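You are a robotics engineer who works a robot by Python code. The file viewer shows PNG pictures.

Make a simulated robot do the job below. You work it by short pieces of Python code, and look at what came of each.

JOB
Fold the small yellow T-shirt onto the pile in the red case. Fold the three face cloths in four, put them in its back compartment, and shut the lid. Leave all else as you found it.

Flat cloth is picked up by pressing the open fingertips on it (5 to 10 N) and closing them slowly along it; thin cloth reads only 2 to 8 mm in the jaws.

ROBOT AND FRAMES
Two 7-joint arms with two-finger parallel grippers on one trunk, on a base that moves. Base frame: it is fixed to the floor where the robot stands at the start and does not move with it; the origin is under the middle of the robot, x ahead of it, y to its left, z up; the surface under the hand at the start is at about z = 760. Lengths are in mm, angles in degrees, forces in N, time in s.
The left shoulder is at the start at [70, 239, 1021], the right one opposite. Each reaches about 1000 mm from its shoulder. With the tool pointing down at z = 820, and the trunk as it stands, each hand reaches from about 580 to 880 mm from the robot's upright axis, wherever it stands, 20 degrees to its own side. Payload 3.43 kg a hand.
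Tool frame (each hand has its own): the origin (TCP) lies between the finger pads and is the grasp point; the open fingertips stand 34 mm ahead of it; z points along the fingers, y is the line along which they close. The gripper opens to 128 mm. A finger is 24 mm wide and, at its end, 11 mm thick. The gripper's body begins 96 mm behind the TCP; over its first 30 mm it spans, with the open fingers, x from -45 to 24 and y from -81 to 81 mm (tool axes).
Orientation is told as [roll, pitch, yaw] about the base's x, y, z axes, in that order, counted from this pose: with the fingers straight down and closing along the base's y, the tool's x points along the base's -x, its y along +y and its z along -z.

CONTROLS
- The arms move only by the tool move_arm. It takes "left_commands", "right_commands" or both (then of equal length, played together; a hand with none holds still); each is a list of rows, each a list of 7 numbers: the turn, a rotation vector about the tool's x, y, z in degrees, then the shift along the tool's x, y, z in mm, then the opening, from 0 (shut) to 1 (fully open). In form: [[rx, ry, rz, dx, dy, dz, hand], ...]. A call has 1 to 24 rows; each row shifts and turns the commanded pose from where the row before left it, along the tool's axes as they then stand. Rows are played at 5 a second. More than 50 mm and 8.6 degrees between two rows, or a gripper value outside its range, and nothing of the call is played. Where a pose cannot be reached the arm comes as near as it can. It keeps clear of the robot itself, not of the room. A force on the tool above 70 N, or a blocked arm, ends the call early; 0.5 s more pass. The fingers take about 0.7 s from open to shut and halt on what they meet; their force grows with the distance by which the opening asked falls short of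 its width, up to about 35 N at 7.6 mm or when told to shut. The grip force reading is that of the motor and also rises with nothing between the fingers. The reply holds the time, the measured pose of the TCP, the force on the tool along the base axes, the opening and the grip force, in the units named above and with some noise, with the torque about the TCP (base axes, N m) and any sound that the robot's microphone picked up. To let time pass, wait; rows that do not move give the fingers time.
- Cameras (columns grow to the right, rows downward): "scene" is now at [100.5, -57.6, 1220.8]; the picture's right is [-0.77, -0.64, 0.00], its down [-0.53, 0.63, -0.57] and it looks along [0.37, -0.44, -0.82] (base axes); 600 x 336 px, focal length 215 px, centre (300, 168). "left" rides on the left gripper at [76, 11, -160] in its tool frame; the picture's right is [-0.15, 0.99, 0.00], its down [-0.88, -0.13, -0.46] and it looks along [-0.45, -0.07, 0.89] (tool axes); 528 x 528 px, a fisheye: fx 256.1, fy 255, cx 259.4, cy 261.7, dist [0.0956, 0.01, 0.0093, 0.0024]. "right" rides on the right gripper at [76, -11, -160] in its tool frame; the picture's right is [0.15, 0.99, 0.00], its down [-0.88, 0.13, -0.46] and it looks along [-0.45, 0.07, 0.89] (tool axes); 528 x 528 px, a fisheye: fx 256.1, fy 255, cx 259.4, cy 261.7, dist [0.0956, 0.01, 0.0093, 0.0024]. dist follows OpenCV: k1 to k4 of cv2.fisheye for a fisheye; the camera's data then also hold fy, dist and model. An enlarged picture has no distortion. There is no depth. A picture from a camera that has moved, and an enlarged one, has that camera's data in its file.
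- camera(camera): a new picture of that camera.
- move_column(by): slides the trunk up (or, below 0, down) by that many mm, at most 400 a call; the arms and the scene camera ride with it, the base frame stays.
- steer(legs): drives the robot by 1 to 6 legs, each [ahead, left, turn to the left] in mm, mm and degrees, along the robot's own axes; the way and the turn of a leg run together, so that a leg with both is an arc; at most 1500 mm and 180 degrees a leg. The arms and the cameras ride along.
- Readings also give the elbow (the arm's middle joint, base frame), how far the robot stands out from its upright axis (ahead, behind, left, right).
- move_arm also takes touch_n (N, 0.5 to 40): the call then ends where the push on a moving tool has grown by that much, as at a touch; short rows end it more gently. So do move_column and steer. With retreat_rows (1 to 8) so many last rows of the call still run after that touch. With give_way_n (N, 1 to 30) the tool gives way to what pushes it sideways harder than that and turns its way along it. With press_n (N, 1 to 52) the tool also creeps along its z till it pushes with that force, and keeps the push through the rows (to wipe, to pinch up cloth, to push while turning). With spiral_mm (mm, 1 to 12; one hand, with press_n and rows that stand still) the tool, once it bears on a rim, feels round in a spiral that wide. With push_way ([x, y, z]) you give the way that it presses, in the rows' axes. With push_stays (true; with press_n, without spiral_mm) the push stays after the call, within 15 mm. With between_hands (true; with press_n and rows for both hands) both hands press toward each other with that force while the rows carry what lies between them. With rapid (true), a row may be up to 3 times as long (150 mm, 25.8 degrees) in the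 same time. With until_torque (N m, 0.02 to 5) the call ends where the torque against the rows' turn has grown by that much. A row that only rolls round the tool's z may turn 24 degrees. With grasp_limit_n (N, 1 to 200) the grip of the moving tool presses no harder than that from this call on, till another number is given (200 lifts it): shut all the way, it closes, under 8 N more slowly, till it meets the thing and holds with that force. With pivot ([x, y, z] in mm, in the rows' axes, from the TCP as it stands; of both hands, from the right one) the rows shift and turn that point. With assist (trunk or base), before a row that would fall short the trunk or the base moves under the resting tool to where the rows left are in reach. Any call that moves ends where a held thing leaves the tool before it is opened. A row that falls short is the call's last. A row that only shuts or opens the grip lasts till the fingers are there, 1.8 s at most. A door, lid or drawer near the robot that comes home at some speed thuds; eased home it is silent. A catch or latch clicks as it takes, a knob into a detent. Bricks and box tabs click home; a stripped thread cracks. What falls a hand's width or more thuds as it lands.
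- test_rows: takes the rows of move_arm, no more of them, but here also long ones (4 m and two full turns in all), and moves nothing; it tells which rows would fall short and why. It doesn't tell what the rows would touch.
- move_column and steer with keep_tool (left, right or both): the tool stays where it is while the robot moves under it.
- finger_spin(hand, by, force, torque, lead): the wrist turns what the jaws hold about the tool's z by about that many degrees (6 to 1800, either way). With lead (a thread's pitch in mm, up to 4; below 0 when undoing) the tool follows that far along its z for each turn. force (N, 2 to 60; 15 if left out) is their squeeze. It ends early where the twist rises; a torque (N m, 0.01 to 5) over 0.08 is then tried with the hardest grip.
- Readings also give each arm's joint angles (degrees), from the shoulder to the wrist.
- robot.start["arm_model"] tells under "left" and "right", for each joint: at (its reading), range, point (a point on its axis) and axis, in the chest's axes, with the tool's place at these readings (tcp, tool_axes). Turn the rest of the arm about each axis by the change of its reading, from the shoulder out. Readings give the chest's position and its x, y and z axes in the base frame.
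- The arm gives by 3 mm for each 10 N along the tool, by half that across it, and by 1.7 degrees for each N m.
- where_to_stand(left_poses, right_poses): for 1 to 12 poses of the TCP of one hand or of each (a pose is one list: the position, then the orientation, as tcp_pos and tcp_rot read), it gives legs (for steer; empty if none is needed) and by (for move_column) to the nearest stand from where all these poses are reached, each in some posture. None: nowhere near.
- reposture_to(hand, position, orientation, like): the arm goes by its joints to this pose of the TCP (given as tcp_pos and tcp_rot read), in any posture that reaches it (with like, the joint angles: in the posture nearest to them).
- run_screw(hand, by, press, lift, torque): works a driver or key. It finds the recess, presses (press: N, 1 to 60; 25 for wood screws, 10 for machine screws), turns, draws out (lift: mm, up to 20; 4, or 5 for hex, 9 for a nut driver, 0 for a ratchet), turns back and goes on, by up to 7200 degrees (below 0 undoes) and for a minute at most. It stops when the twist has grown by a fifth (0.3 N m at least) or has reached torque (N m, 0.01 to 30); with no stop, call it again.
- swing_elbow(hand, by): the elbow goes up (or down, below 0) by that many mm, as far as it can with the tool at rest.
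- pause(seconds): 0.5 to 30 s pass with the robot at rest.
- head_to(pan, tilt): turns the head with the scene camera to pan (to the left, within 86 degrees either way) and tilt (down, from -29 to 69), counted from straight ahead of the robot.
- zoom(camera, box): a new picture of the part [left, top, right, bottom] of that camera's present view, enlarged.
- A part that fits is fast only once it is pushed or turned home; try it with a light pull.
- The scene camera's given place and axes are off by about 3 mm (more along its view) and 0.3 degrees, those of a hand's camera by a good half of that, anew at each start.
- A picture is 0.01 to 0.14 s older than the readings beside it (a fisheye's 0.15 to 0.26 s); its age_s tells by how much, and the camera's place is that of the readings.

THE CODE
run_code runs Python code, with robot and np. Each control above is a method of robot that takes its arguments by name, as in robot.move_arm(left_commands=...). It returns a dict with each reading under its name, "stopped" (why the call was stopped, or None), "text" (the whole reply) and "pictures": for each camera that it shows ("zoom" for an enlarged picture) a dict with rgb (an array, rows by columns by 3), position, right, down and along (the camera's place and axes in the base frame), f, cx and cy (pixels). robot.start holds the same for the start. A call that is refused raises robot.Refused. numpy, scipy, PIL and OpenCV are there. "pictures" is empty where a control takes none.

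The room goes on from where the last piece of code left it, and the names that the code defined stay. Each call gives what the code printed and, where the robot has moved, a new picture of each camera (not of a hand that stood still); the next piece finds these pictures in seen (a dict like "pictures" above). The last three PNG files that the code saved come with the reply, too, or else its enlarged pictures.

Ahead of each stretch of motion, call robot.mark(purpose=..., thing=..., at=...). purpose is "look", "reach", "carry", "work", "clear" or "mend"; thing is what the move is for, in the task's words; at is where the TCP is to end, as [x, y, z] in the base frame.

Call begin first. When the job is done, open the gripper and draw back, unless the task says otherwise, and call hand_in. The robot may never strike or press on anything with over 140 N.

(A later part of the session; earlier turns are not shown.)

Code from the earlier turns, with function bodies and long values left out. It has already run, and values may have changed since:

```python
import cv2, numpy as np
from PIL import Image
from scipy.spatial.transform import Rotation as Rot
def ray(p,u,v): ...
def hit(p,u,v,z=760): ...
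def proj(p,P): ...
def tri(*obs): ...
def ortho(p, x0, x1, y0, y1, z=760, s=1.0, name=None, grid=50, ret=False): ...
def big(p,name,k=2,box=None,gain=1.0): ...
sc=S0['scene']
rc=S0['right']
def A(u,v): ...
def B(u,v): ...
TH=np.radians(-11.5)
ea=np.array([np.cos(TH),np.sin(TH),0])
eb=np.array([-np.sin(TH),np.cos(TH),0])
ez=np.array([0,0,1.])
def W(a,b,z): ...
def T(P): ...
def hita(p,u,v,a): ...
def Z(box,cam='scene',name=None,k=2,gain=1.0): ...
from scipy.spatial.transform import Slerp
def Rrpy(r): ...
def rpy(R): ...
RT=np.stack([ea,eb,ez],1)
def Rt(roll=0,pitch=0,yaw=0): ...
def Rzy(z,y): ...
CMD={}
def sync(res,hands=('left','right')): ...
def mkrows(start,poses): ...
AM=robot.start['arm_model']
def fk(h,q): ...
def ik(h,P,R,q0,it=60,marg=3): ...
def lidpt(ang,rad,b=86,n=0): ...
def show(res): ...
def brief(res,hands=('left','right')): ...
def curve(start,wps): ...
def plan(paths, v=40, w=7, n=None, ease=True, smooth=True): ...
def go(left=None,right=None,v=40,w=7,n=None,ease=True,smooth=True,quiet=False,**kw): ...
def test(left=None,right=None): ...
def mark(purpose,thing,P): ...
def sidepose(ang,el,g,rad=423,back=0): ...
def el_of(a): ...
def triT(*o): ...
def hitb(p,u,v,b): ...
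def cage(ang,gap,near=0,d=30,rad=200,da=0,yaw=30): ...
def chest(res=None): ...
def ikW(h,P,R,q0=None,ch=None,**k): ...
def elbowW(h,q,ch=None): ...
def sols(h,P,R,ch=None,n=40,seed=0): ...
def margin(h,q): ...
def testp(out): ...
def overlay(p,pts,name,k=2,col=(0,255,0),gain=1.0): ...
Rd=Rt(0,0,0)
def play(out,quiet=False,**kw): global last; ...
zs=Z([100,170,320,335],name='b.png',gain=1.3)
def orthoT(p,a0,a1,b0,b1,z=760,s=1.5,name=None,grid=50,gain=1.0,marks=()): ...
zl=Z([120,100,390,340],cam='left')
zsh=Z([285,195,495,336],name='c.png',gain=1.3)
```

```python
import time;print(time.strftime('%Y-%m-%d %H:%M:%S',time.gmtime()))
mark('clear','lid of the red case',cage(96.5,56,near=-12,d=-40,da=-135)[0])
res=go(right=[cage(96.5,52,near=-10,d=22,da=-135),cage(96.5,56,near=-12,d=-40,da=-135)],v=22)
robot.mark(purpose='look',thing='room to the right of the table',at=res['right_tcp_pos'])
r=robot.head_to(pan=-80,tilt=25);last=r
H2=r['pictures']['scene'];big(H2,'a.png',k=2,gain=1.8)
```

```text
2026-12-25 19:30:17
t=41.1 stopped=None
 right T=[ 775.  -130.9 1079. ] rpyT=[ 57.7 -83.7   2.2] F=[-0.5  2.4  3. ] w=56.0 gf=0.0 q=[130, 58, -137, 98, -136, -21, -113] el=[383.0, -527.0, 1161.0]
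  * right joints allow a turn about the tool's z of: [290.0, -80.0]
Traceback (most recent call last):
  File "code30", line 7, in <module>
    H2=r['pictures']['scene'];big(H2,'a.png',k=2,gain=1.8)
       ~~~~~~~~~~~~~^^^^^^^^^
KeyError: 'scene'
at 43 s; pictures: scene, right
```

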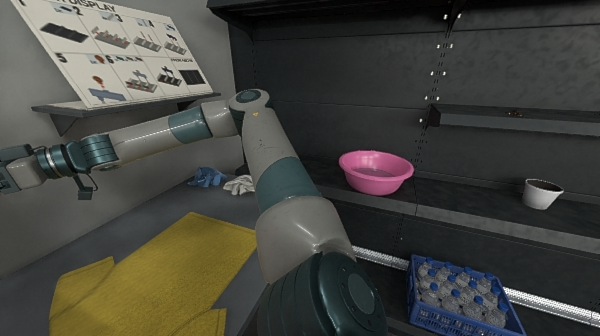

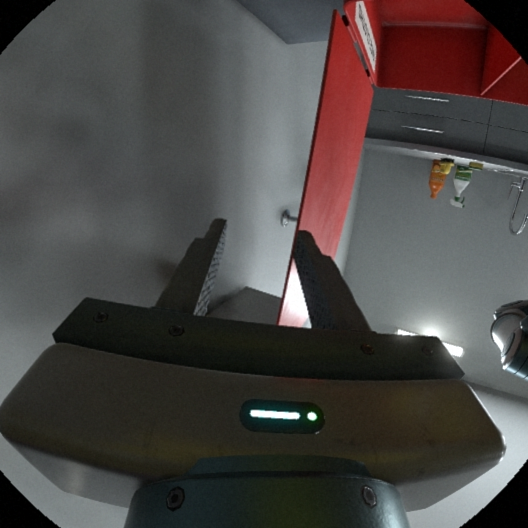

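```python
H2=seen['scene'];big(H2,'a.png',k=2,gain=1.8)
zb=Z([420,180,600,310])
print('table right edge',T(hit(H2,213,166)),T(hit(H2,255,190)))
for z in (500,600,700,760): print(z,'shelf front',T(hit(H2,345,193,z)),T(hit(H2,598,235,z)),'basin',T(hit(H2,375,195,z)),'back',T(hit(H2,420,180,z)))
for z in (0,100,150): print(z,'plinth',T(hit(H2,385,318,z)),T(hit(H2,420,335,z)),T(hit(rc,165,35,z)),T(hit(H2,380,258,z)))
print(triT((H2,376,153),(sc,565,45)),triT((H2,412,256),(sc,521,198)))
big(seen['right'],'b.png',gain=1.3)
```

```text
table right edge [ 945.8 -923.9  760. ] [ 584.7 -786.4  760. ]
500 shelf front [  258.4 -1343.1   500. ] [-1010.2 -1417.    500. ] basin [   68.8 -1392.    500. ] back [ -230.9 -1738.1   500. ]
600 shelf front [  236.1 -1177.5   600. ] [ -866.6 -1241.7   600. ] basin [   71.3 -1219.9   600. ] back [ -189.2 -1520.8   600. ]
700 shelf front [  213.7 -1011.9   700. ] [ -723.  -1066.4   700. ] basin [   73.7 -1047.9   700. ] back [ -147.5 -1303.5   700. ]
760 shelf front [ 200.3 -912.5  760. ] [-636.8 -961.2  760. ] basin [  75.2 -944.7  760. ] back [ -122.5 -1173.1   760. ]
0 plinth [ -88.5 -934.5    0. ] [-261.5 -912.5    0. ] [ 108.2 -878.     0. ] [  -40.3 -1364.2     0. ]
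100 plinth [ -74.5 -866.7  100. ] [-233.9 -846.4  100. ] [ 133.9 -833.3  100. ] [  -30.2 -1262.4   100. ]
150 plinth [ -67.6 -832.8  150. ] [-220.1 -813.3  150. ] [ 146.7 -811.   150. ] [  -25.2 -1211.5   150. ]
(array([ 116.8, -856.2,  977.5]), [19.9, 19.9]) (array([ -149.8, -1038.4,   393.6]), [2.3, 2.3])
at 43 s; pictures: a.png, b.png
```

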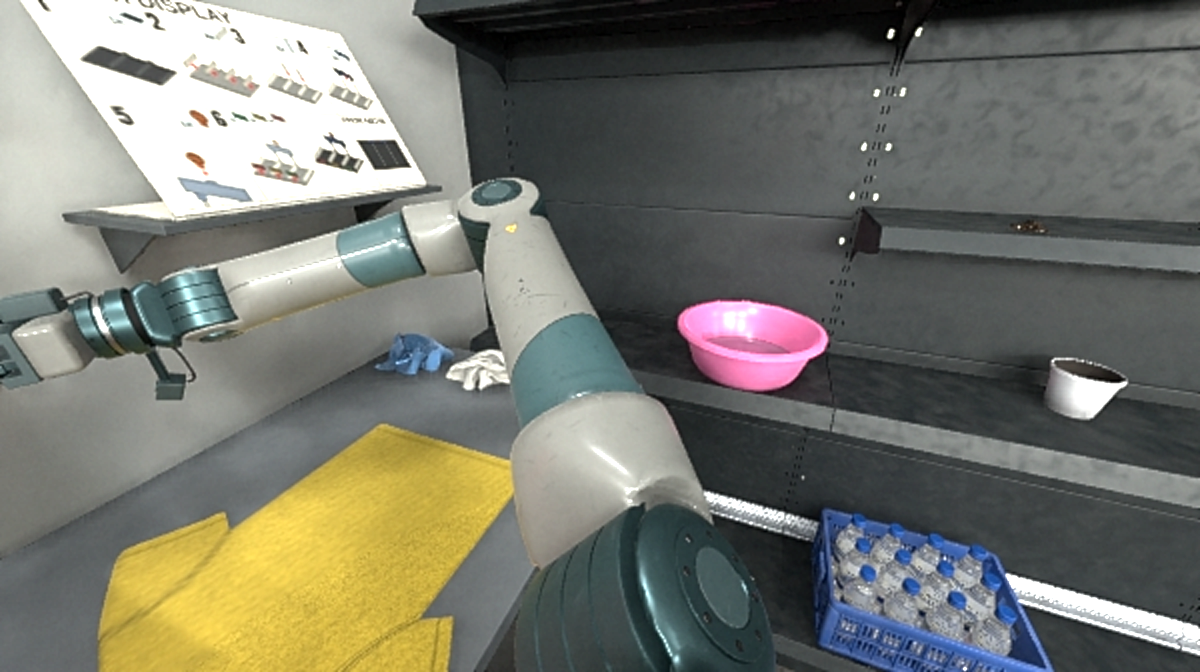

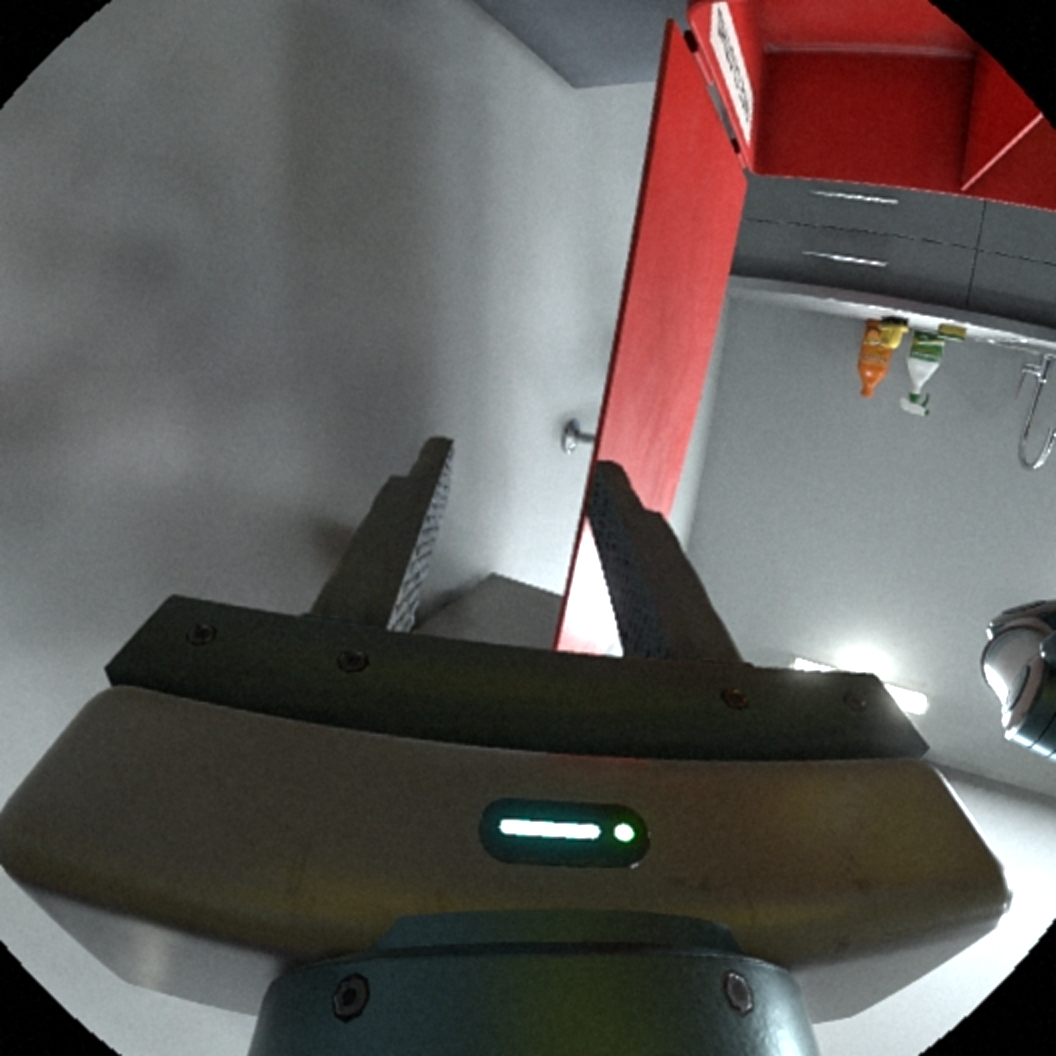

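```python
def Rg(yaw,lean=(0,0)):
    # tool down; yaw in table frame; lean = direction (a,b) in degrees in which the fingers point
    l=np.array([lean[0],lean[1],0.]);m=np.linalg.norm(l)
    L=np.eye(3) if m<1e-9 else Rot.from_rotvec(np.cross([0,0,-1.],l/m)*np.radians(m)).as_matrix()
    return RT@L@Rrpy([0,0,yaw])
def stand(a,b,z,head=0): return W(a,b,z),RT@Rot.from_euler('z',head,degrees=True).as_matrix()
def swivel(h,P,R,ch):
    # all postures along the elbow circle, elbow out/up family
    q0=np.array([110,20,-100,100,-70,75,-100.]);best=[]
    for q1,q2,q3 in ((70,30,-50),(100,20,-85),(120,15,-110),(140,10,-130),(130,60,-125)):
        for q7 in (-120,0,120):
            q,e=ikW(h,P,R,[q1,q2,q3,100,-70,70,q7],ch,it=40,marg=6)
            if e<2 and q[5]>-20: best.append((margin(h,q),q,elbowW(h,q,ch)))
    best=[x for x in best if x[2][2]>900]
    return max(best,key=lambda x:x[0]) if best else None
KP=[]
for h,yaws,pts in (('left',(90,-90),((315,-215,0),(635,-215,-30),(810,-215,0),(490,-215,30),(470,150,0),(390,150,0))),('right',(90,-90),((400,-548,0),(550,-548,-30),(725,-548,0),(570,-548,30),(470,-10,0),(390,-10,0)))):
    for y in yaws:
        for a,b,l in pts: KP.append((h,y,a,b,l))
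for st in ((0,-320,1021),(0,-320,1150),(-60,-320,1080),(40,-320,1200)):
    ch=stand(*st);print(st)
    for h in('left','right'):
      for yy in (90,-90):
        s=''
        for hh,y,a,b,l in KP:
            if hh==h and y==yy:
                o=swivel(h,W(a,b,796+(50 if b>-50 else 0)),Rg(y,(l,0)),ch);s+=' | '+('--' if o is None else 'm%d q7=%d ez%d'%(o[0],o[1][6],o[2][2]))
        print('  ',h,yy,s)
```

```text
(0, -320, 1021)
   left 90  | -- | m20 q7=-52 ez1096 | m26 q7=-62 ez1035 | -- | m25 q7=-52 ez1081 | m15 q7=-48 ez1031
   left -90  | -- | m20 q7=127 ez1097 | m25 q7=117 ez1043 | -- | m23 q7=127 ez1070 | m15 q7=131 ez1034
   right 90  | -- | m21 q7=132 ez1127 | m35 q7=130 ez1090 | m7 q7=164 ez940 | -- | --
   right -90  | -- | m24 q7=-46 ez1116 | m35 q7=-49 ez1085 | m13 q7=-3 ez1061 | -- | --
(0, -320, 1150)
   left 90  | -- | m25 q7=-54 ez1130 | m19 q7=-67 ez1092 | m9 q7=9 ez997 | m28 q7=-51 ez1111 | m15 q7=-48 ez1129
   left -90  | -- | m22 q7=124 ez1137 | m18 q7=110 ez1103 | m9 q7=-157 ez1083 | m28 q7=129 ez1159 | m15 q7=132 ez1146
   right 90  | -- | m26 q7=135 ez1123 | m40 q7=130 ez1128 | m11 q7=160 ez969 | -- | --
   right -90  | m7 q7=-4 ez1081 | m29 q7=-46 ez1146 | m38 q7=-49 ez1111 | m18 q7=2 ez1117 | -- | --
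(-60, -320, 1080)
   left 90  | -- | m11 q7=-69 ez1064 | -- | m15 q7=30 ez1210 | m31 q7=-55 ez1120 | m24 q7=-50 ez1115
   left -90  | -- | m11 q7=109 ez1066 | -- | m15 q7=-152 ez1189 | m31 q7=124 ez1116 | m24 q7=129 ez1106
   right 90  | m6 q7=165 ez964 | m20 q7=123 ez1135 | m36 q7=118 ez1096 | m12 q7=159 ez976 | -- | --
   right -90  | m14 q7=-10 ez1157 | m24 q7=-55 ez1126 | m37 q7=-61 ez1094 | m25 q7=-22 ez965 | -- | --
(40, -320, 1200)
   left 90  | -- | m30 q7=-47 ez1146 | m31 q7=-54 ez1104 | m8 q7=37 ez1142 | m23 q7=-50 ez1143 | m12 q7=-46 ez1185
   left -90  | -- | m26 q7=133 ez1129 | m31 q7=125 ez1086 | m8 q7=-130 ez1200 | m23 q7=131 ez1192 | m12 q7=134 ez1187
   right 90  | -- | m32 q7=138 ez1149 | m35 q7=136 ez1158 | m6 q7=-151 ez1224 | -- | --
   right -90  | -- | m33 q7=-41 ez1155 | m43 q7=-43 ez1138 | m14 q7=4 ez1113 | -- | --
at 43 s; pictures: none, as the robot has not moved
```

```python
import itertools,time
def fk(h,q):
    m=AMn[h];R=np.eye(3);t=np.zeros(3);pts=np.empty((7,3));ax=np.empty((7,3))
    th=np.radians(np.asarray(q)-m['at'])
    for i in range(7):
        p=m['p'][i];pts[i]=R@p+t;ax[i]=R@m['a'][i]
        Ri=I3+np.sin(th[i])*m['K'][i]+(1-np.cos(th[i]))*m['K2'][i]
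        t=R@(p-Ri@p)+t;R=R@Ri
    return R@m['tcp']+t,R@m['ta'],pts,ax
I3=np.eye(3);AMn={}
for h in AM:
    a=np.array(AM[h]['axis']);a/=np.linalg.norm(a,axis=1)[:,None]
    K=[np.array([[0,-x[2],x[1]],[x[2],0,-x[0]],[-x[1],x[0],0]]) for x in a]
    AMn[h]=dict(at=np.array(AM[h]['at']),p=np.array(AM[h]['point']),a=a,K=K,K2=[k@k for k in K],tcp=np.array(AM[h]['tcp']),ta=np.array(AM[h]['tool_axes']).T)
def swivel(h,P,R,ch,ezmin=920):
    best=[]
    for q1,q2,q3,q4 in ((70,30,-50,100),(100,20,-85,100),(120,10,-110,120),(140,10,-130,130),(130,60,-125,130),(80,60,-90,130),(90,0,-110,130)):
        q,e=ikW(h,P,R,[q1,q2,q3,q4,-70,60,-20],ch,it=40,marg=5)
        if e<2: best.append((margin(h,q),q,elbowW(h,q,ch)))
    best=[x for x in best if x[2][2]>ezmin]
    return max(best,key=lambda x:x[0]) if best else None
t0=time.time()
for zc in (1021,1150,1280):
    print('chest z',zc,' columns a=300..800; left hand, yaw 90')
    for b in (250,120,0,-120):
        s=''
        for a in range(300,851,50):
            o=swivel('left',W(a,b,796),Rg(90),stand(0,0,zc));s+=' %3s'%('--' if o is None else int(o[0]))
        print('  b=%4d'%b,s)
print(time.time()-t0)
```

```text
chest z 1021  columns a=300..800; left hand, yaw 90
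  b= 250   --  --  --  12  21  31  32  31  32  33  32  --
  b= 120   --  --   7  15  24  34  35  34  33  34  29  --
  b=   0   --  10  17  25  33  37  36  33  30  24  --  --
  b=-120   16  20  22  23  23  23  21  18  13  --  --  --
chest z 1150  columns a=300..800; left hand, yaw 90
  b= 250   --  --   7  15  24  33  38  40  41  40  37  --
  b= 120   --  --  10  19  27  36  38  38  40  37  28  --
  b=   0    7  13  20  28  36  38  36  33  29  23  --  --
  b=-120   17  20  22  23  24  23  21  18  12  --  --  --
chest z 1280  columns a=300..800; left hand, yaw 90
  b= 250   --  11  18  25  34  42  43  44  46  44  --  --
  b= 120    8  14  21  28  37  39  41  42  39  32  --  --
  b=   0   18  24  30  36  36  35  34  31  25  12  --  --
  b=-120   20  22  23  23  22  21  18  13  --  --  --  --
6.1806089878082275
at 43 s; pictures: none, as the robot has not moved
```

```python
sync(last)
def Rmix(R1,R2,f): return Slerp([0,1],Rot.from_matrix([R1,R2]))(f).as_matrix()
Rr=Rg(-78);Rl=Rg(100)
rp=[(W(690,-170,1020),Rmix(CMD['right'][1],Rg(0),0.6),0.36),(W(620,-140,940),Rg(-20),0.36),(W(620,-110,915),Rr,0.36)]
lp=[(W(470,130,1000),Rg(30),0.6),(W(500,170,1000),Rg(65),0.45),(W(520,200,1000),Rl,0.36)]
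out=plan({'left':lp,'right':rp},v=42,w=8.2)
print(len(out['left']),testp(out))
```

```text
22 right hand would fall short: row 3, 4, 5, 6, 7, 8, 9, 10, 11, 12, 13, 14 (row 3: joint 3, 5 at its end (1 is at the shoulder); short by 11.0 mm and 6.0 degrees; another posture of the arm reaches the last pose; with assist the robot looks for a place from which the rows are in reach)
at 43 s; pictures: scene
```

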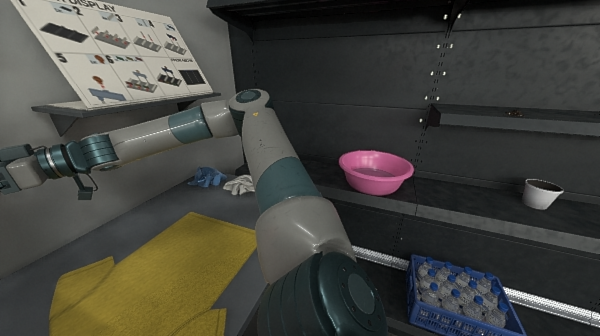

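```python
def jpath(h,q1,n=8,g=None,q0=None):
    q0=np.array(last[h+'_joint angles'] if q0 is None else q0,float);c,Rc=chest();o=[]
    p0,Rz,_,_=fk(h,q0);off=CMD[h][0]-(c+Rc@p0);g0=CMD[h][2]
    for f in np.linspace(0,1,n+1)[1:]:
        p,R,_,_=fk(h,q0+(q1-q0)*f);R=Rot.from_matrix(Rc@R).as_matrix()
        o.append((c+Rc@p+off*(1-f),R,g0 if g is None else g0+(g-g0)*f))
    return o
Pr=W(620,-110,915)
q1,e=ikW('right',Pr,Rr,[115,20,-105,95,-75,75,-20]);print(q1,e,elbowW('right',q1))
rp=jpath('right',q1,6,0.36)
for p in rp: print(T(p[0]),RT.T@p[1][:,2])
Pl=W(520,200,1000)
lp=[(CMD['left'][0]+(Pl-CMD['left'][0])*f,Rg(100*f),0.8-0.44*f) for f in np.linspace(0,1,7)[1:]]
out=plan({'left':lp,'right':rp},v=42,w=8.2)
print(len(out['left']),testp(out))
```

```text
[ 117.1   41.4 -108.9  103.2  -70.5   85.3  -32.9] 0.00919398708094109 [ 471.4 -413.4 1167.6]
[ 812.7 -123.2 1066.4] [ 0.7  0.7 -0.2]
[ 826.1 -117.6 1034.8] [ 0.7  0.6 -0.4]
[ 810.8 -111.7  992.2] [ 0.7  0.5 -0.6]
[ 766.7 -105.9  950.3] [ 0.5  0.3 -0.8]
[ 699.3 -104.   921.4] [ 0.3  0.2 -0.9]
[ 620. -110.  915.] [ 0.  0. -1.]
20 every row is in reach
at 43 s; pictures: scene
```

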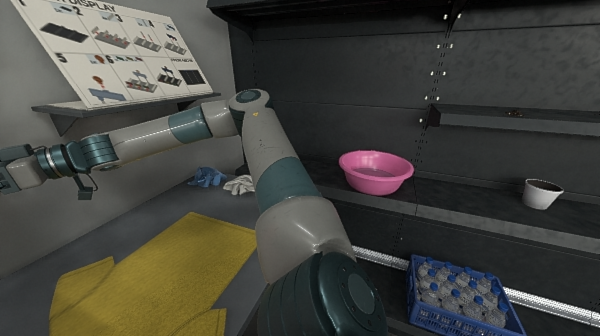

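```python
rp=[(p[0]+eb*(-25*min(1,(i+1)/2)),p[1],p[2]) for i,p in enumerate(rp)]
out=plan({'left':lp,'right':rp},v=42,w=8.2)
t=testp(out);print(t)
def basepose(res=None):
    x,y,h=(res or last)['robot x, y, heading'];X=T([x,y,0]);return X[0],X[1],h-np.degrees(TH)
def drive(a,b,head=0,**kw):
    global last
    x,y,h=last['robot x, y, heading'];d=W(a,b,0)[:2]-np.array([x,y]);hr=np.radians(h)
    loc=np.array([d[0]*np.cos(hr)+d[1]*np.sin(hr),-d[0]*np.sin(hr)+d[1]*np.cos(hr)])
    dt=np.radians(head+np.degrees(TH)-h)
    if abs(dt)<np.radians(0.8): dt=0.
    if abs(dt)>1e-6:
        A=np.array([[np.sin(dt),-(1-np.cos(dt))],[1-np.cos(dt),np.sin(dt)]])/dt
        loc=np.linalg.solve(A,loc)
    last=robot.steer(legs=[[float(loc[0]),float(loc[1]),float(np.degrees(dt))]],**kw);sync(last);brief(last);print('base',np.round(basepose(),1));return last
def column(by,**kw):
    global last
    last=robot.move_column(by=by,**kw);sync(last);brief(last);print('chest',T(last['chest position']));return last
if 'every' in t:
    mark('reach','small yellow T-shirt',W(725,-548,800))
    res=play(out)
    if not res.get('bad'):
        drive(35,-310,0)
```

```text
every row is in reach
t=48.1 stopped=None
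 left T=[519.5 200.5 999.7] rpyT=[  0.    0.2 100.1] F=[-0.1 -0.3  0.1] w=44.9 gf=0.0 q=[139, 20, -126, 101, -46, 72, -33] el=[275.0, 425.0, 1320.0]
 right T=[ 619.4 -134.   916.3] rpyT=[ -0.1   0.  -78.2] F=[ 0.8 -0.6  0.2] w=47.0 gf=0.1 q=[129, 40, -125, 105, -64, 76, -38] el=[442.0, -417.0, 1221.0]
  * left joints allow a turn about the tool's z of: [150.0, -220.0]
  * right joints allow a turn about the tool's z of: [220.0, -140.0]
t=50.6 stopped=None
 left T=[ 579.3 -215.   999.8] rpyT=[ 0.   0.1 88.4] F=[-0.3 -0.2  0.1] w=44.9 gf=0.0 q=[139, 20, -126, 101, -46, 72, -33] el=[386.0, 55.0, 1320.0]
 right T=[ 610.1 -564.1  915.8] rpyT=[ -0.3   0.3 -89.9] F=[0.1 0.  0.1] w=47.0 gf=0.1 q=[128, 41, -125, 104, -64, 76, -39] el=[378.0, -805.0, 1219.0]
base [  30.9 -303.5   -0.3]
at 51 s; pictures: scene, right, left
```

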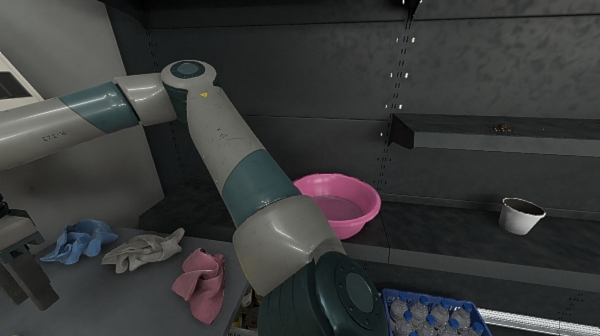

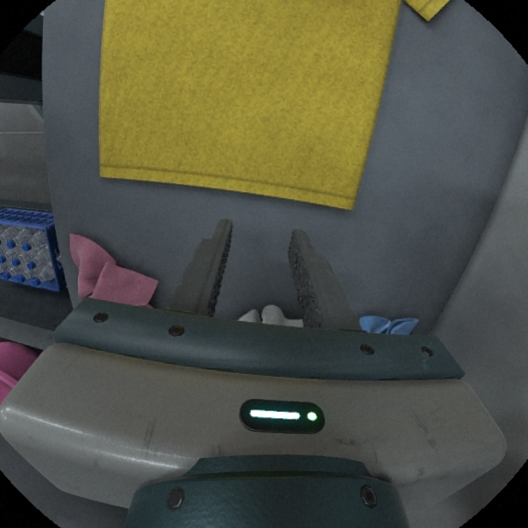

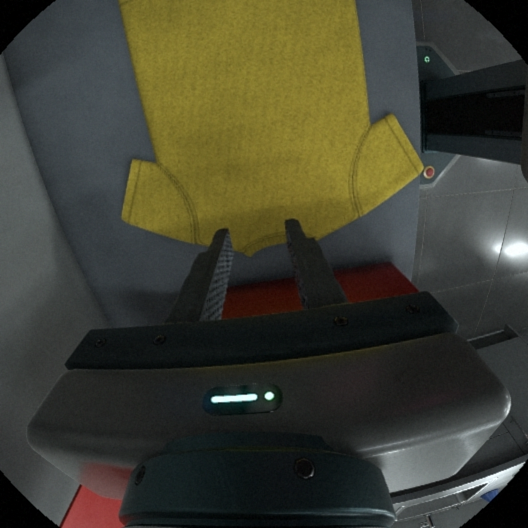

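```python
column(150,keep_tool='both')
last=robot.head_to(pan=0,tilt=55)
def snap(c='scene'): return robot.camera(camera=c)['pictures'][c]
pl=snap('left');pr=snap('right');ps_=snap()
orthoT(pl,280,880,-620,-60,z=762,s=1.7,name='a.png')
orthoT(pr,280,880,-700,-140,z=762,s=1.7,name='b.png')
orthoT(ps_,280,980,-950,280,z=762,s=1.0,name='c.png')
```

```text
t=53.2 stopped=None
 left T=[ 579.4 -214.   998.9] rpyT=[ 0.   0.1 88.4] F=[-0.2  0.3  0.8] w=44.9 gf=0.0 q=[129, 18, -133, 110, -58, 55, -25] el=[437.0, 40.0, 1415.0]
 right T=[ 610.2 -562.9  915. ] rpyT=[ -0.3   0.2 -89.8] F=[ 0.2 -0.2  0.1] w=47.0 gf=0.0 q=[116, 40, -131, 108, -76, 63, -33] el=[417.0, -802.0, 1301.0]
chest [  35.1 -305.9 1168.3]
at 55 s; pictures: scene, a.png, b.png, c.png
```

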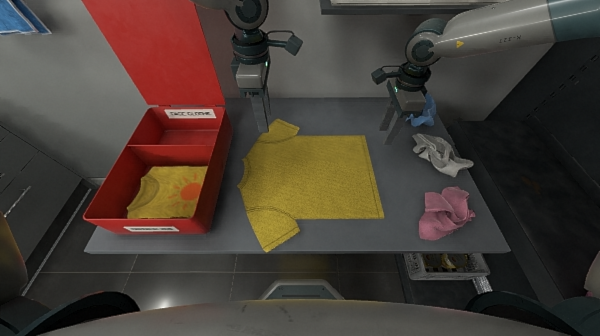

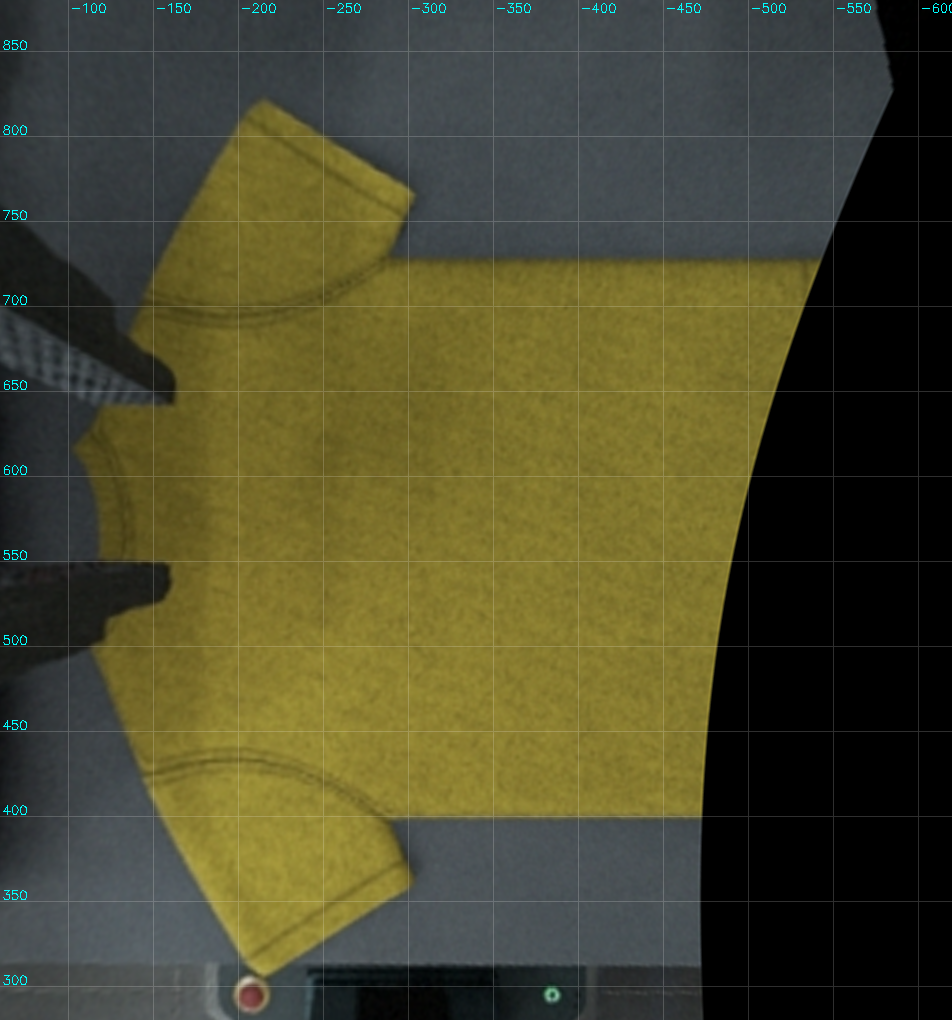

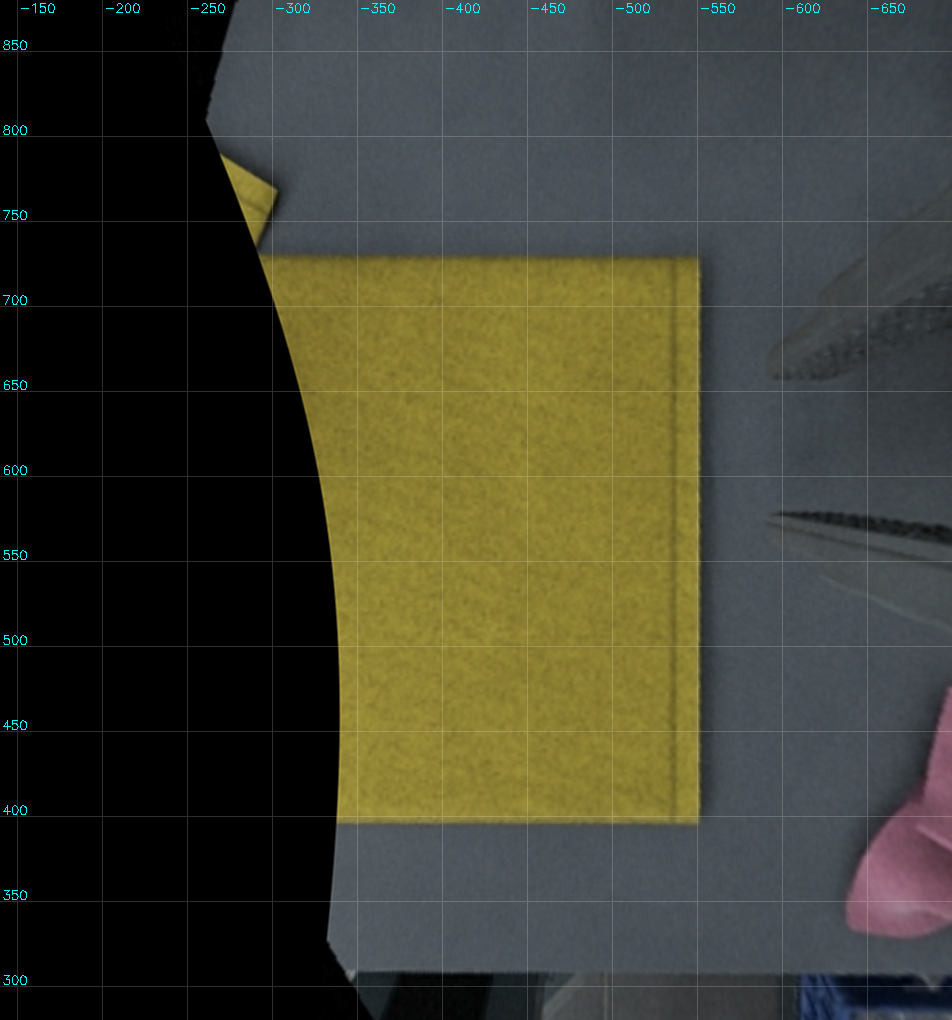

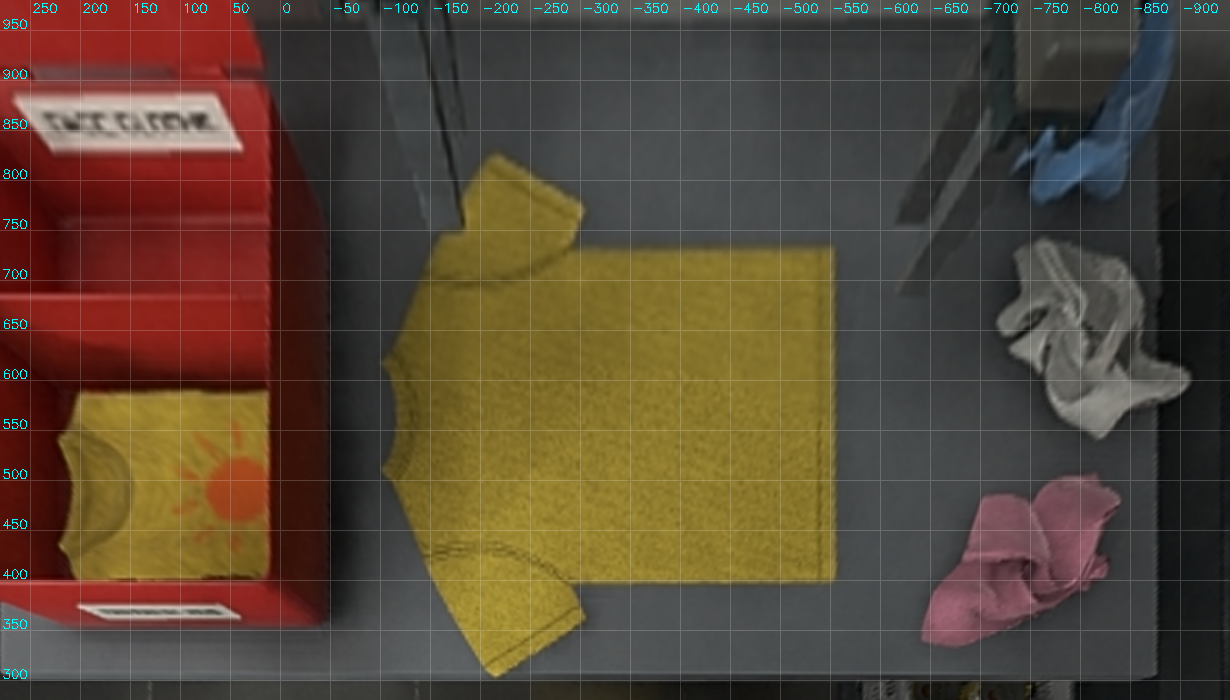

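```python
ZT=760.
def tip(a,b,z,R,g): # pose with the fingertips' midpoint at (a,b,z)
    return W(a,b,z)-R[:,2]*34,R,g/128
RL=Rg(90);RR=Rg(-90)
out=plan({'left':[tip(780,-213,830,RL,42),tip(794,-213,772,RL,42)],'right':[tip(695,-537,810,RR,38),tip(704,-535,772,RR,38)]},v=38)
t=testp(out);print(t)
if 'every' in t:
    mark('reach','far sleeve and hem corner of the T-shirt',W(794,-213,800))
    res=play(out)
    zl=Z([180,150,340,310],cam='left',name='a.png');zr=Z([180,150,340,310],cam='right',name='b.png')
```

```text
every row is in reach
t=57.6 stopped=None
 left T=[ 794.1 -213.5  806.8] rpyT=[-0.   0.1 89.8] F=[ 0.5 -0.1  0.3] w=41.9 gf=0.0 q=[94, 7, -126, 53, -64, 64, -51] el=[529.0, -39.0, 1179.0]
 right T=[ 704.1 -535.3  806.9] rpyT=[ -0.1   0.3 -89.8] F=[0.4 0.1 0.6] w=39.2 gf=0.0 q=[97, 31, -123, 85, -80, 61, -41] el=[480.0, -741.0, 1203.0]
  * left joints allow a turn about the tool's z of: [120.0, -230.0]
  * right joints allow a turn about the tool's z of: [220.0, -130.0]
at 58 s; pictures: scene, right, left, a.png, b.png
```

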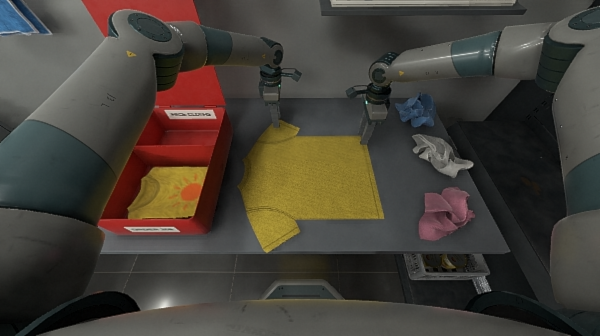

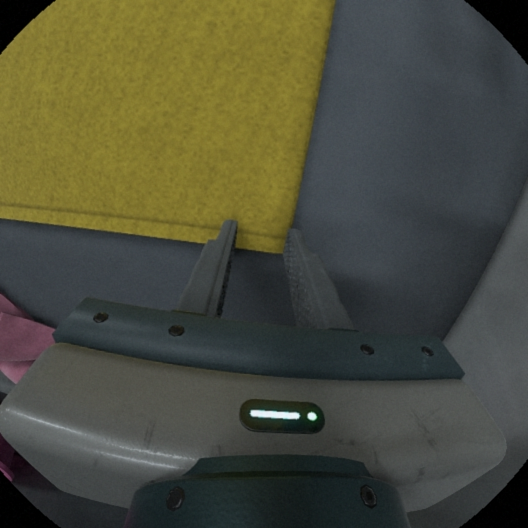

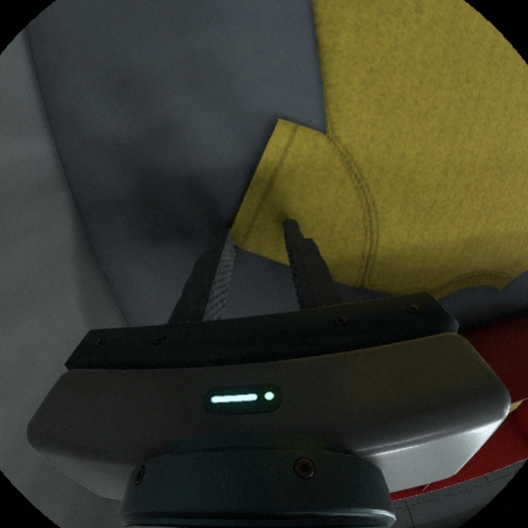

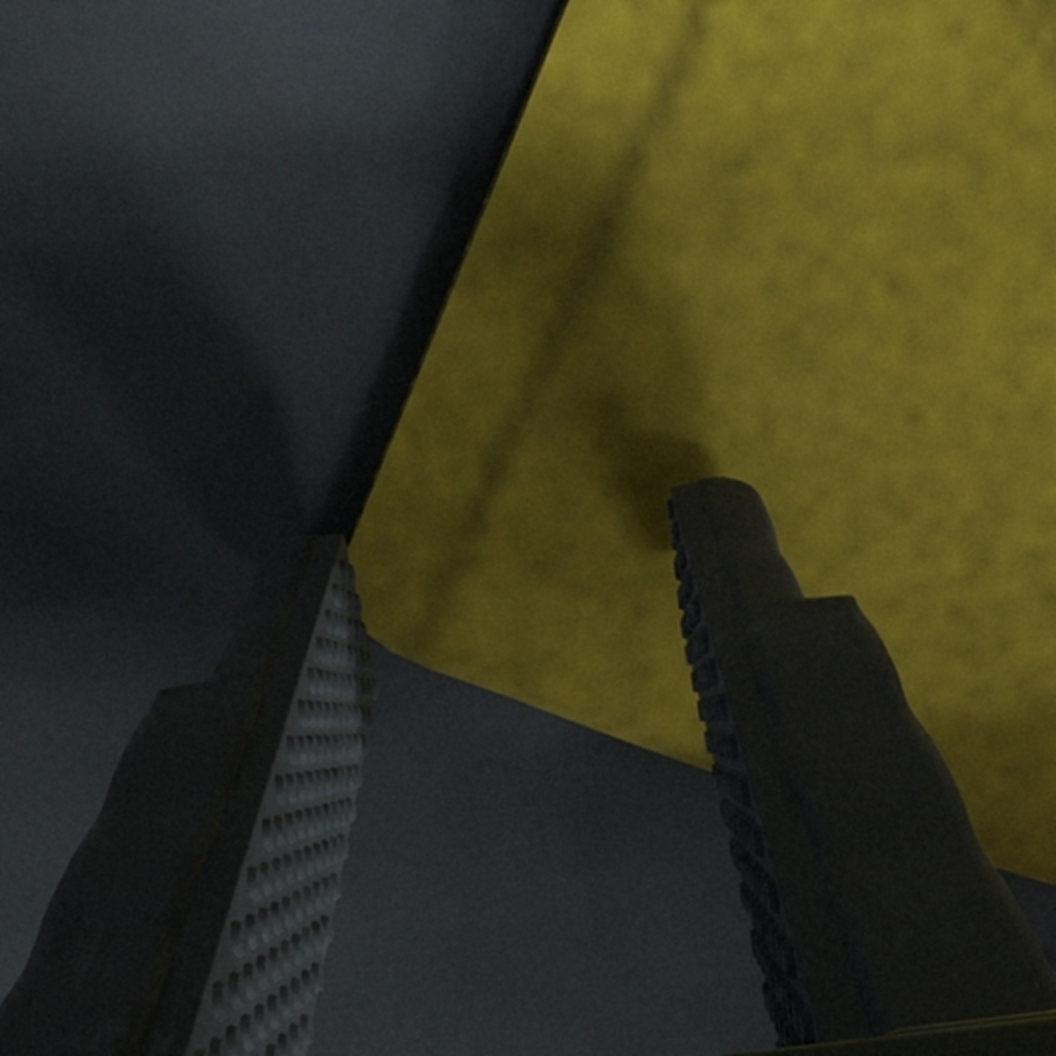

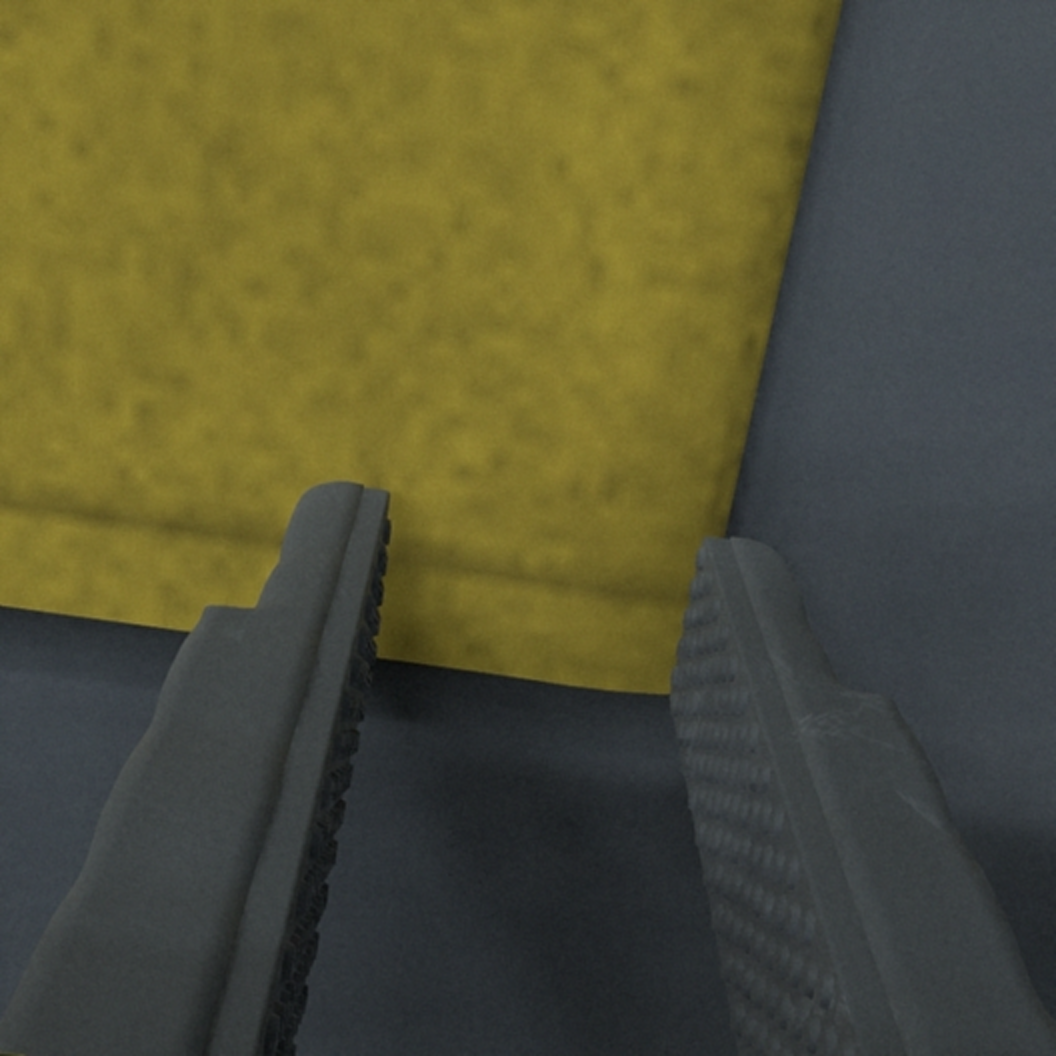

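```python
def pinch(hands,press=7,shift=None,nrows=6,limit=200):
    # shift: {hand: base vector by which the tool slides while it closes}
    out={h:[(CMD[h][0],CMD[h][1],CMD[h][2])]*2 for h in hands}
    play(out,press_n=press,grasp_limit_n=limit)
    out={}
    for h in hands:
        P,R,g=CMD[h];s=(shift or {}).get(h,np.zeros(3))
        out[h]=[(P+s*f,R,g*(1-f)) for f in np.linspace(0,1,nrows+1)[1:]]+[(P+s,R,0.)]
    return play(out,press_n=press)
mark('work','far side of the T-shirt',W(776,-213,796))
res=pinch(['left','right'],shift={'left':-ea*17,'right':-ea*15})
zl=Z([180,150,340,310],cam='left',name='a.png',gain=1.3);zr=Z([180,150,340,310],cam='right',name='b.png',gain=1.3)
```

```text
t=58.6 stopped=None
 left T=[ 794.1 -213.1  800.8] rpyT=[-0.   0.1 89.8] F=[-0.  -0.3  0.3] w=41.9 gf=0.0 q=[93, 7, -126, 53, -64, 64, -51] el=[530.0, -40.0, 1175.0]
 right T=[ 704.2 -535.4  801.9] rpyT=[ -0.1   0.3 -89.8] F=[ 0.3 -0.3 -0.2] w=39.2 gf=0.1 q=[97, 31, -124, 84, -80, 61, -41] el=[481.0, -740.0, 1200.0]
  * left_mean force: [0.04, -0.29, 0.21]
  * right_mean force: [0.47, -0.49, -0.05]
  * left joints allow a turn about the tool's z of: [120.0, -230.0]
  * right joints allow a turn about the tool's z of: [220.0, -130.0]
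t=60.5 stopped=None
 left T=[ 777.1 -213.3  798.4] rpyT=[ 0.1 -0.1 89.8] F=[-0.   0.1  1.1] w=0.0 gf=27.6 q=[94, 9, -127, 59, -66, 62, -47] el=[528.0, -29.0, 1184.0]
 right T=[ 691.2 -534.7  796.5] rpyT=[  0.3   0.2 -89.9] F=[ 4.2 -0.5  7.6] w=0.0 gf=23.7 q=[97, 31, -124, 88, -82, 60, -38] el=[477.0, -747.0, 1200.0]
  * left joints allow a turn about the tool's z of: [120.0, -220.0]
  * right joints allow a turn about the tool's z of: [210.0, -130.0]
at 61 s; pictures: scene, right, left, a.png, b.png
```

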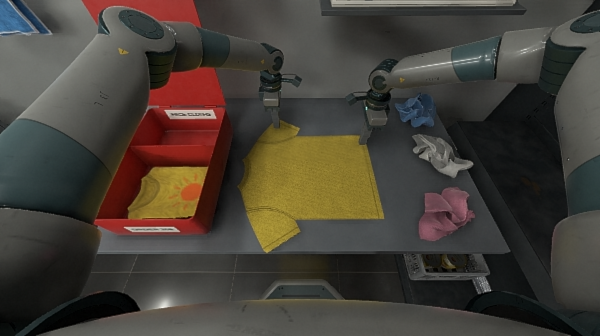

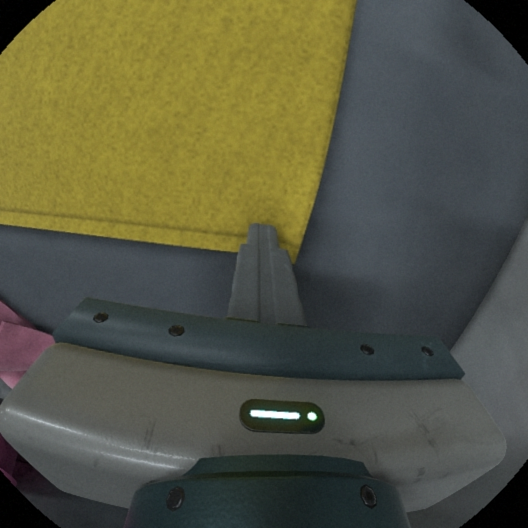

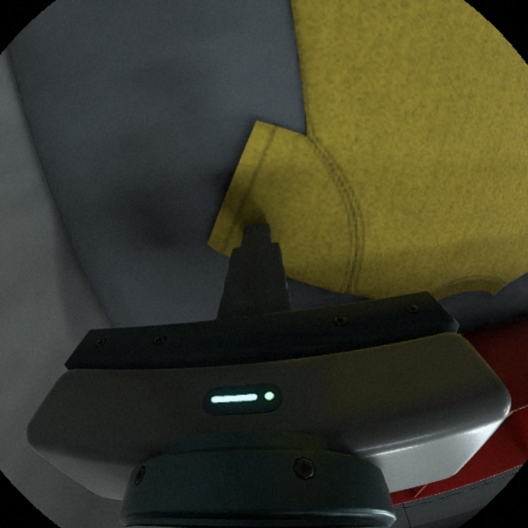

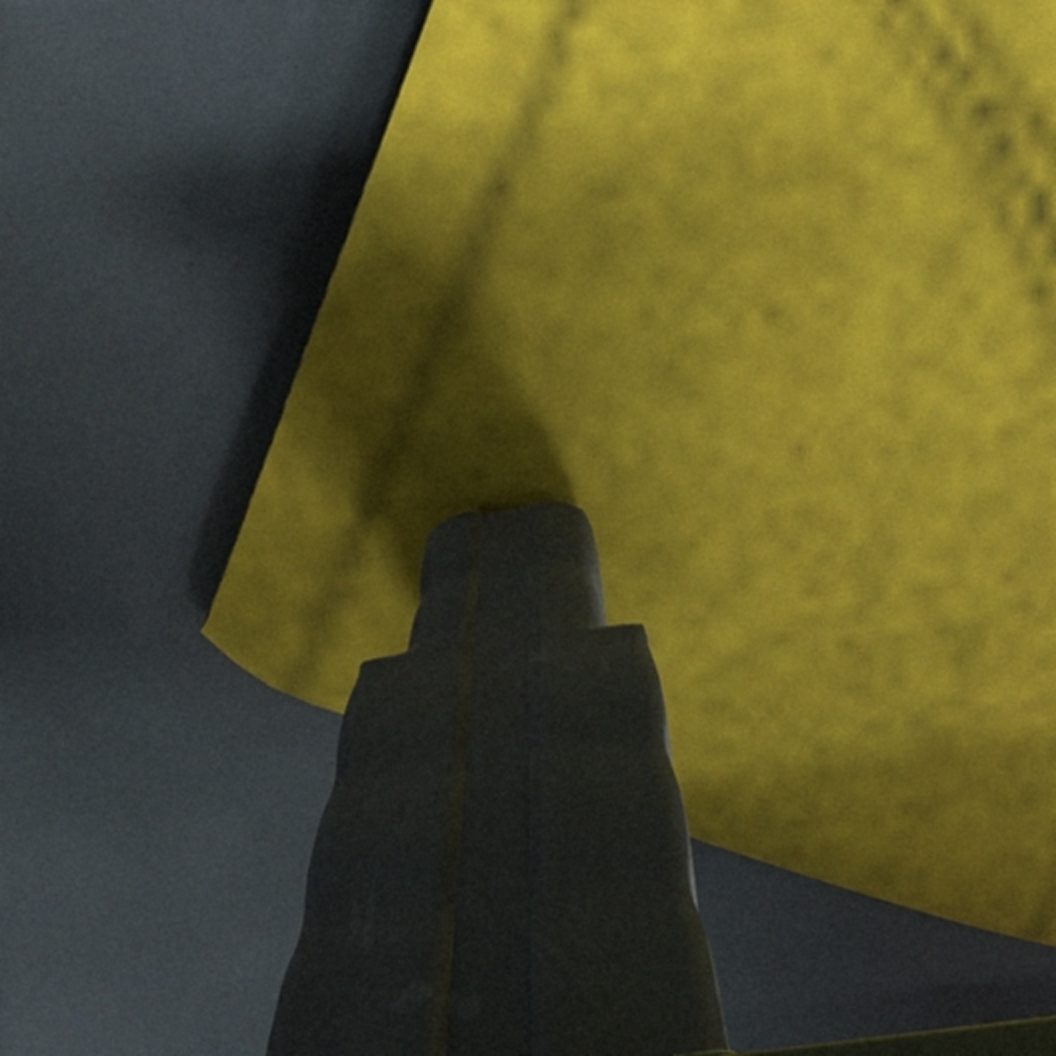

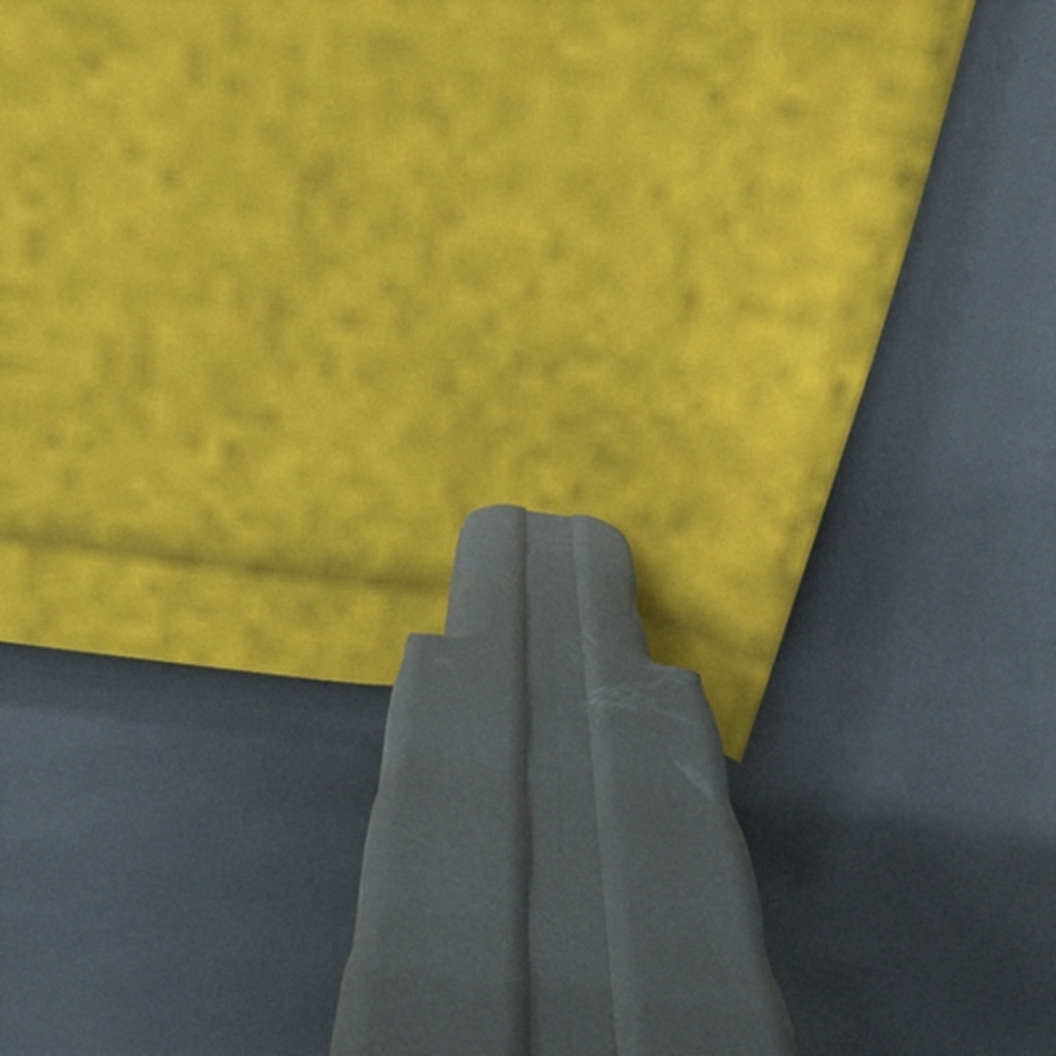

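```python
mark('mend','far side of the T-shirt',W(792,-213,797))
res=go(left=[tip(778,-213,773,RL,8),tip(792,-213,774,RL,44),tip(792,-213,766,RL,44)],right=[tip(692,-535,773,RR,8),tip(703,-535,774,RR,40),tip(703,-535,766,RR,40)],n=6,ease=False)
def pressdown(hands,press=7,n=4,tries=3):
    for i in range(tries):
        res=play({h:[(CMD[h][0],CMD[h][1],CMD[h][2])]*n for h in hands},quiet=True,press_n=press,grasp_limit_n=200)
        f={h:-np.dot(res[h+'_wrist_force'],CMD[h][1][:,2]) for h in hands}
        print('press',{h:(round(f[h],1),T(res[h+'_tcp_pos'])) for h in hands})
        if min(f.values())>press*0.65: return True
        n=3
    return False
print(pressdown(['left','right'],8))
zl=Z([180,150,340,310],cam='left',name='a.png',gain=1.3);zr=Z([180,150,340,310],cam='right',name='b.png',gain=1.3)
```

```text
t=62.8 stopped=None
 left T=[ 791.9 -213.3  800.4] rpyT=[-0.2  0.3 90.3] F=[-0.   0.2  0.5] w=44.0 gf=0.1 q=[93, 8, -126, 54, -65, 64, -50] el=[530.0, -37.0, 1175.0]
 right T=[ 700.5 -535.9  796.8] rpyT=[ -0.3  -0.3 -89.9] F=[-0.1 -0.8  2.3] w=39.9 gf=0.0 q=[96, 30, -123, 85, -81, 61, -40] el=[481.0, -740.0, 1197.0]
  * left joints allow a turn about the tool's z of: [120.0, -230.0]
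  * right joints allow a turn about the tool's z of: [220.0, -130.0]
press {'left': (np.float64(8.6), array([ 792.2, -213.6,  796.5])), 'right': (np.float64(8.4), array([ 700.5, -535.8,  796.3]))}
True
at 64 s; pictures: scene, right, left, a.png, b.png
```

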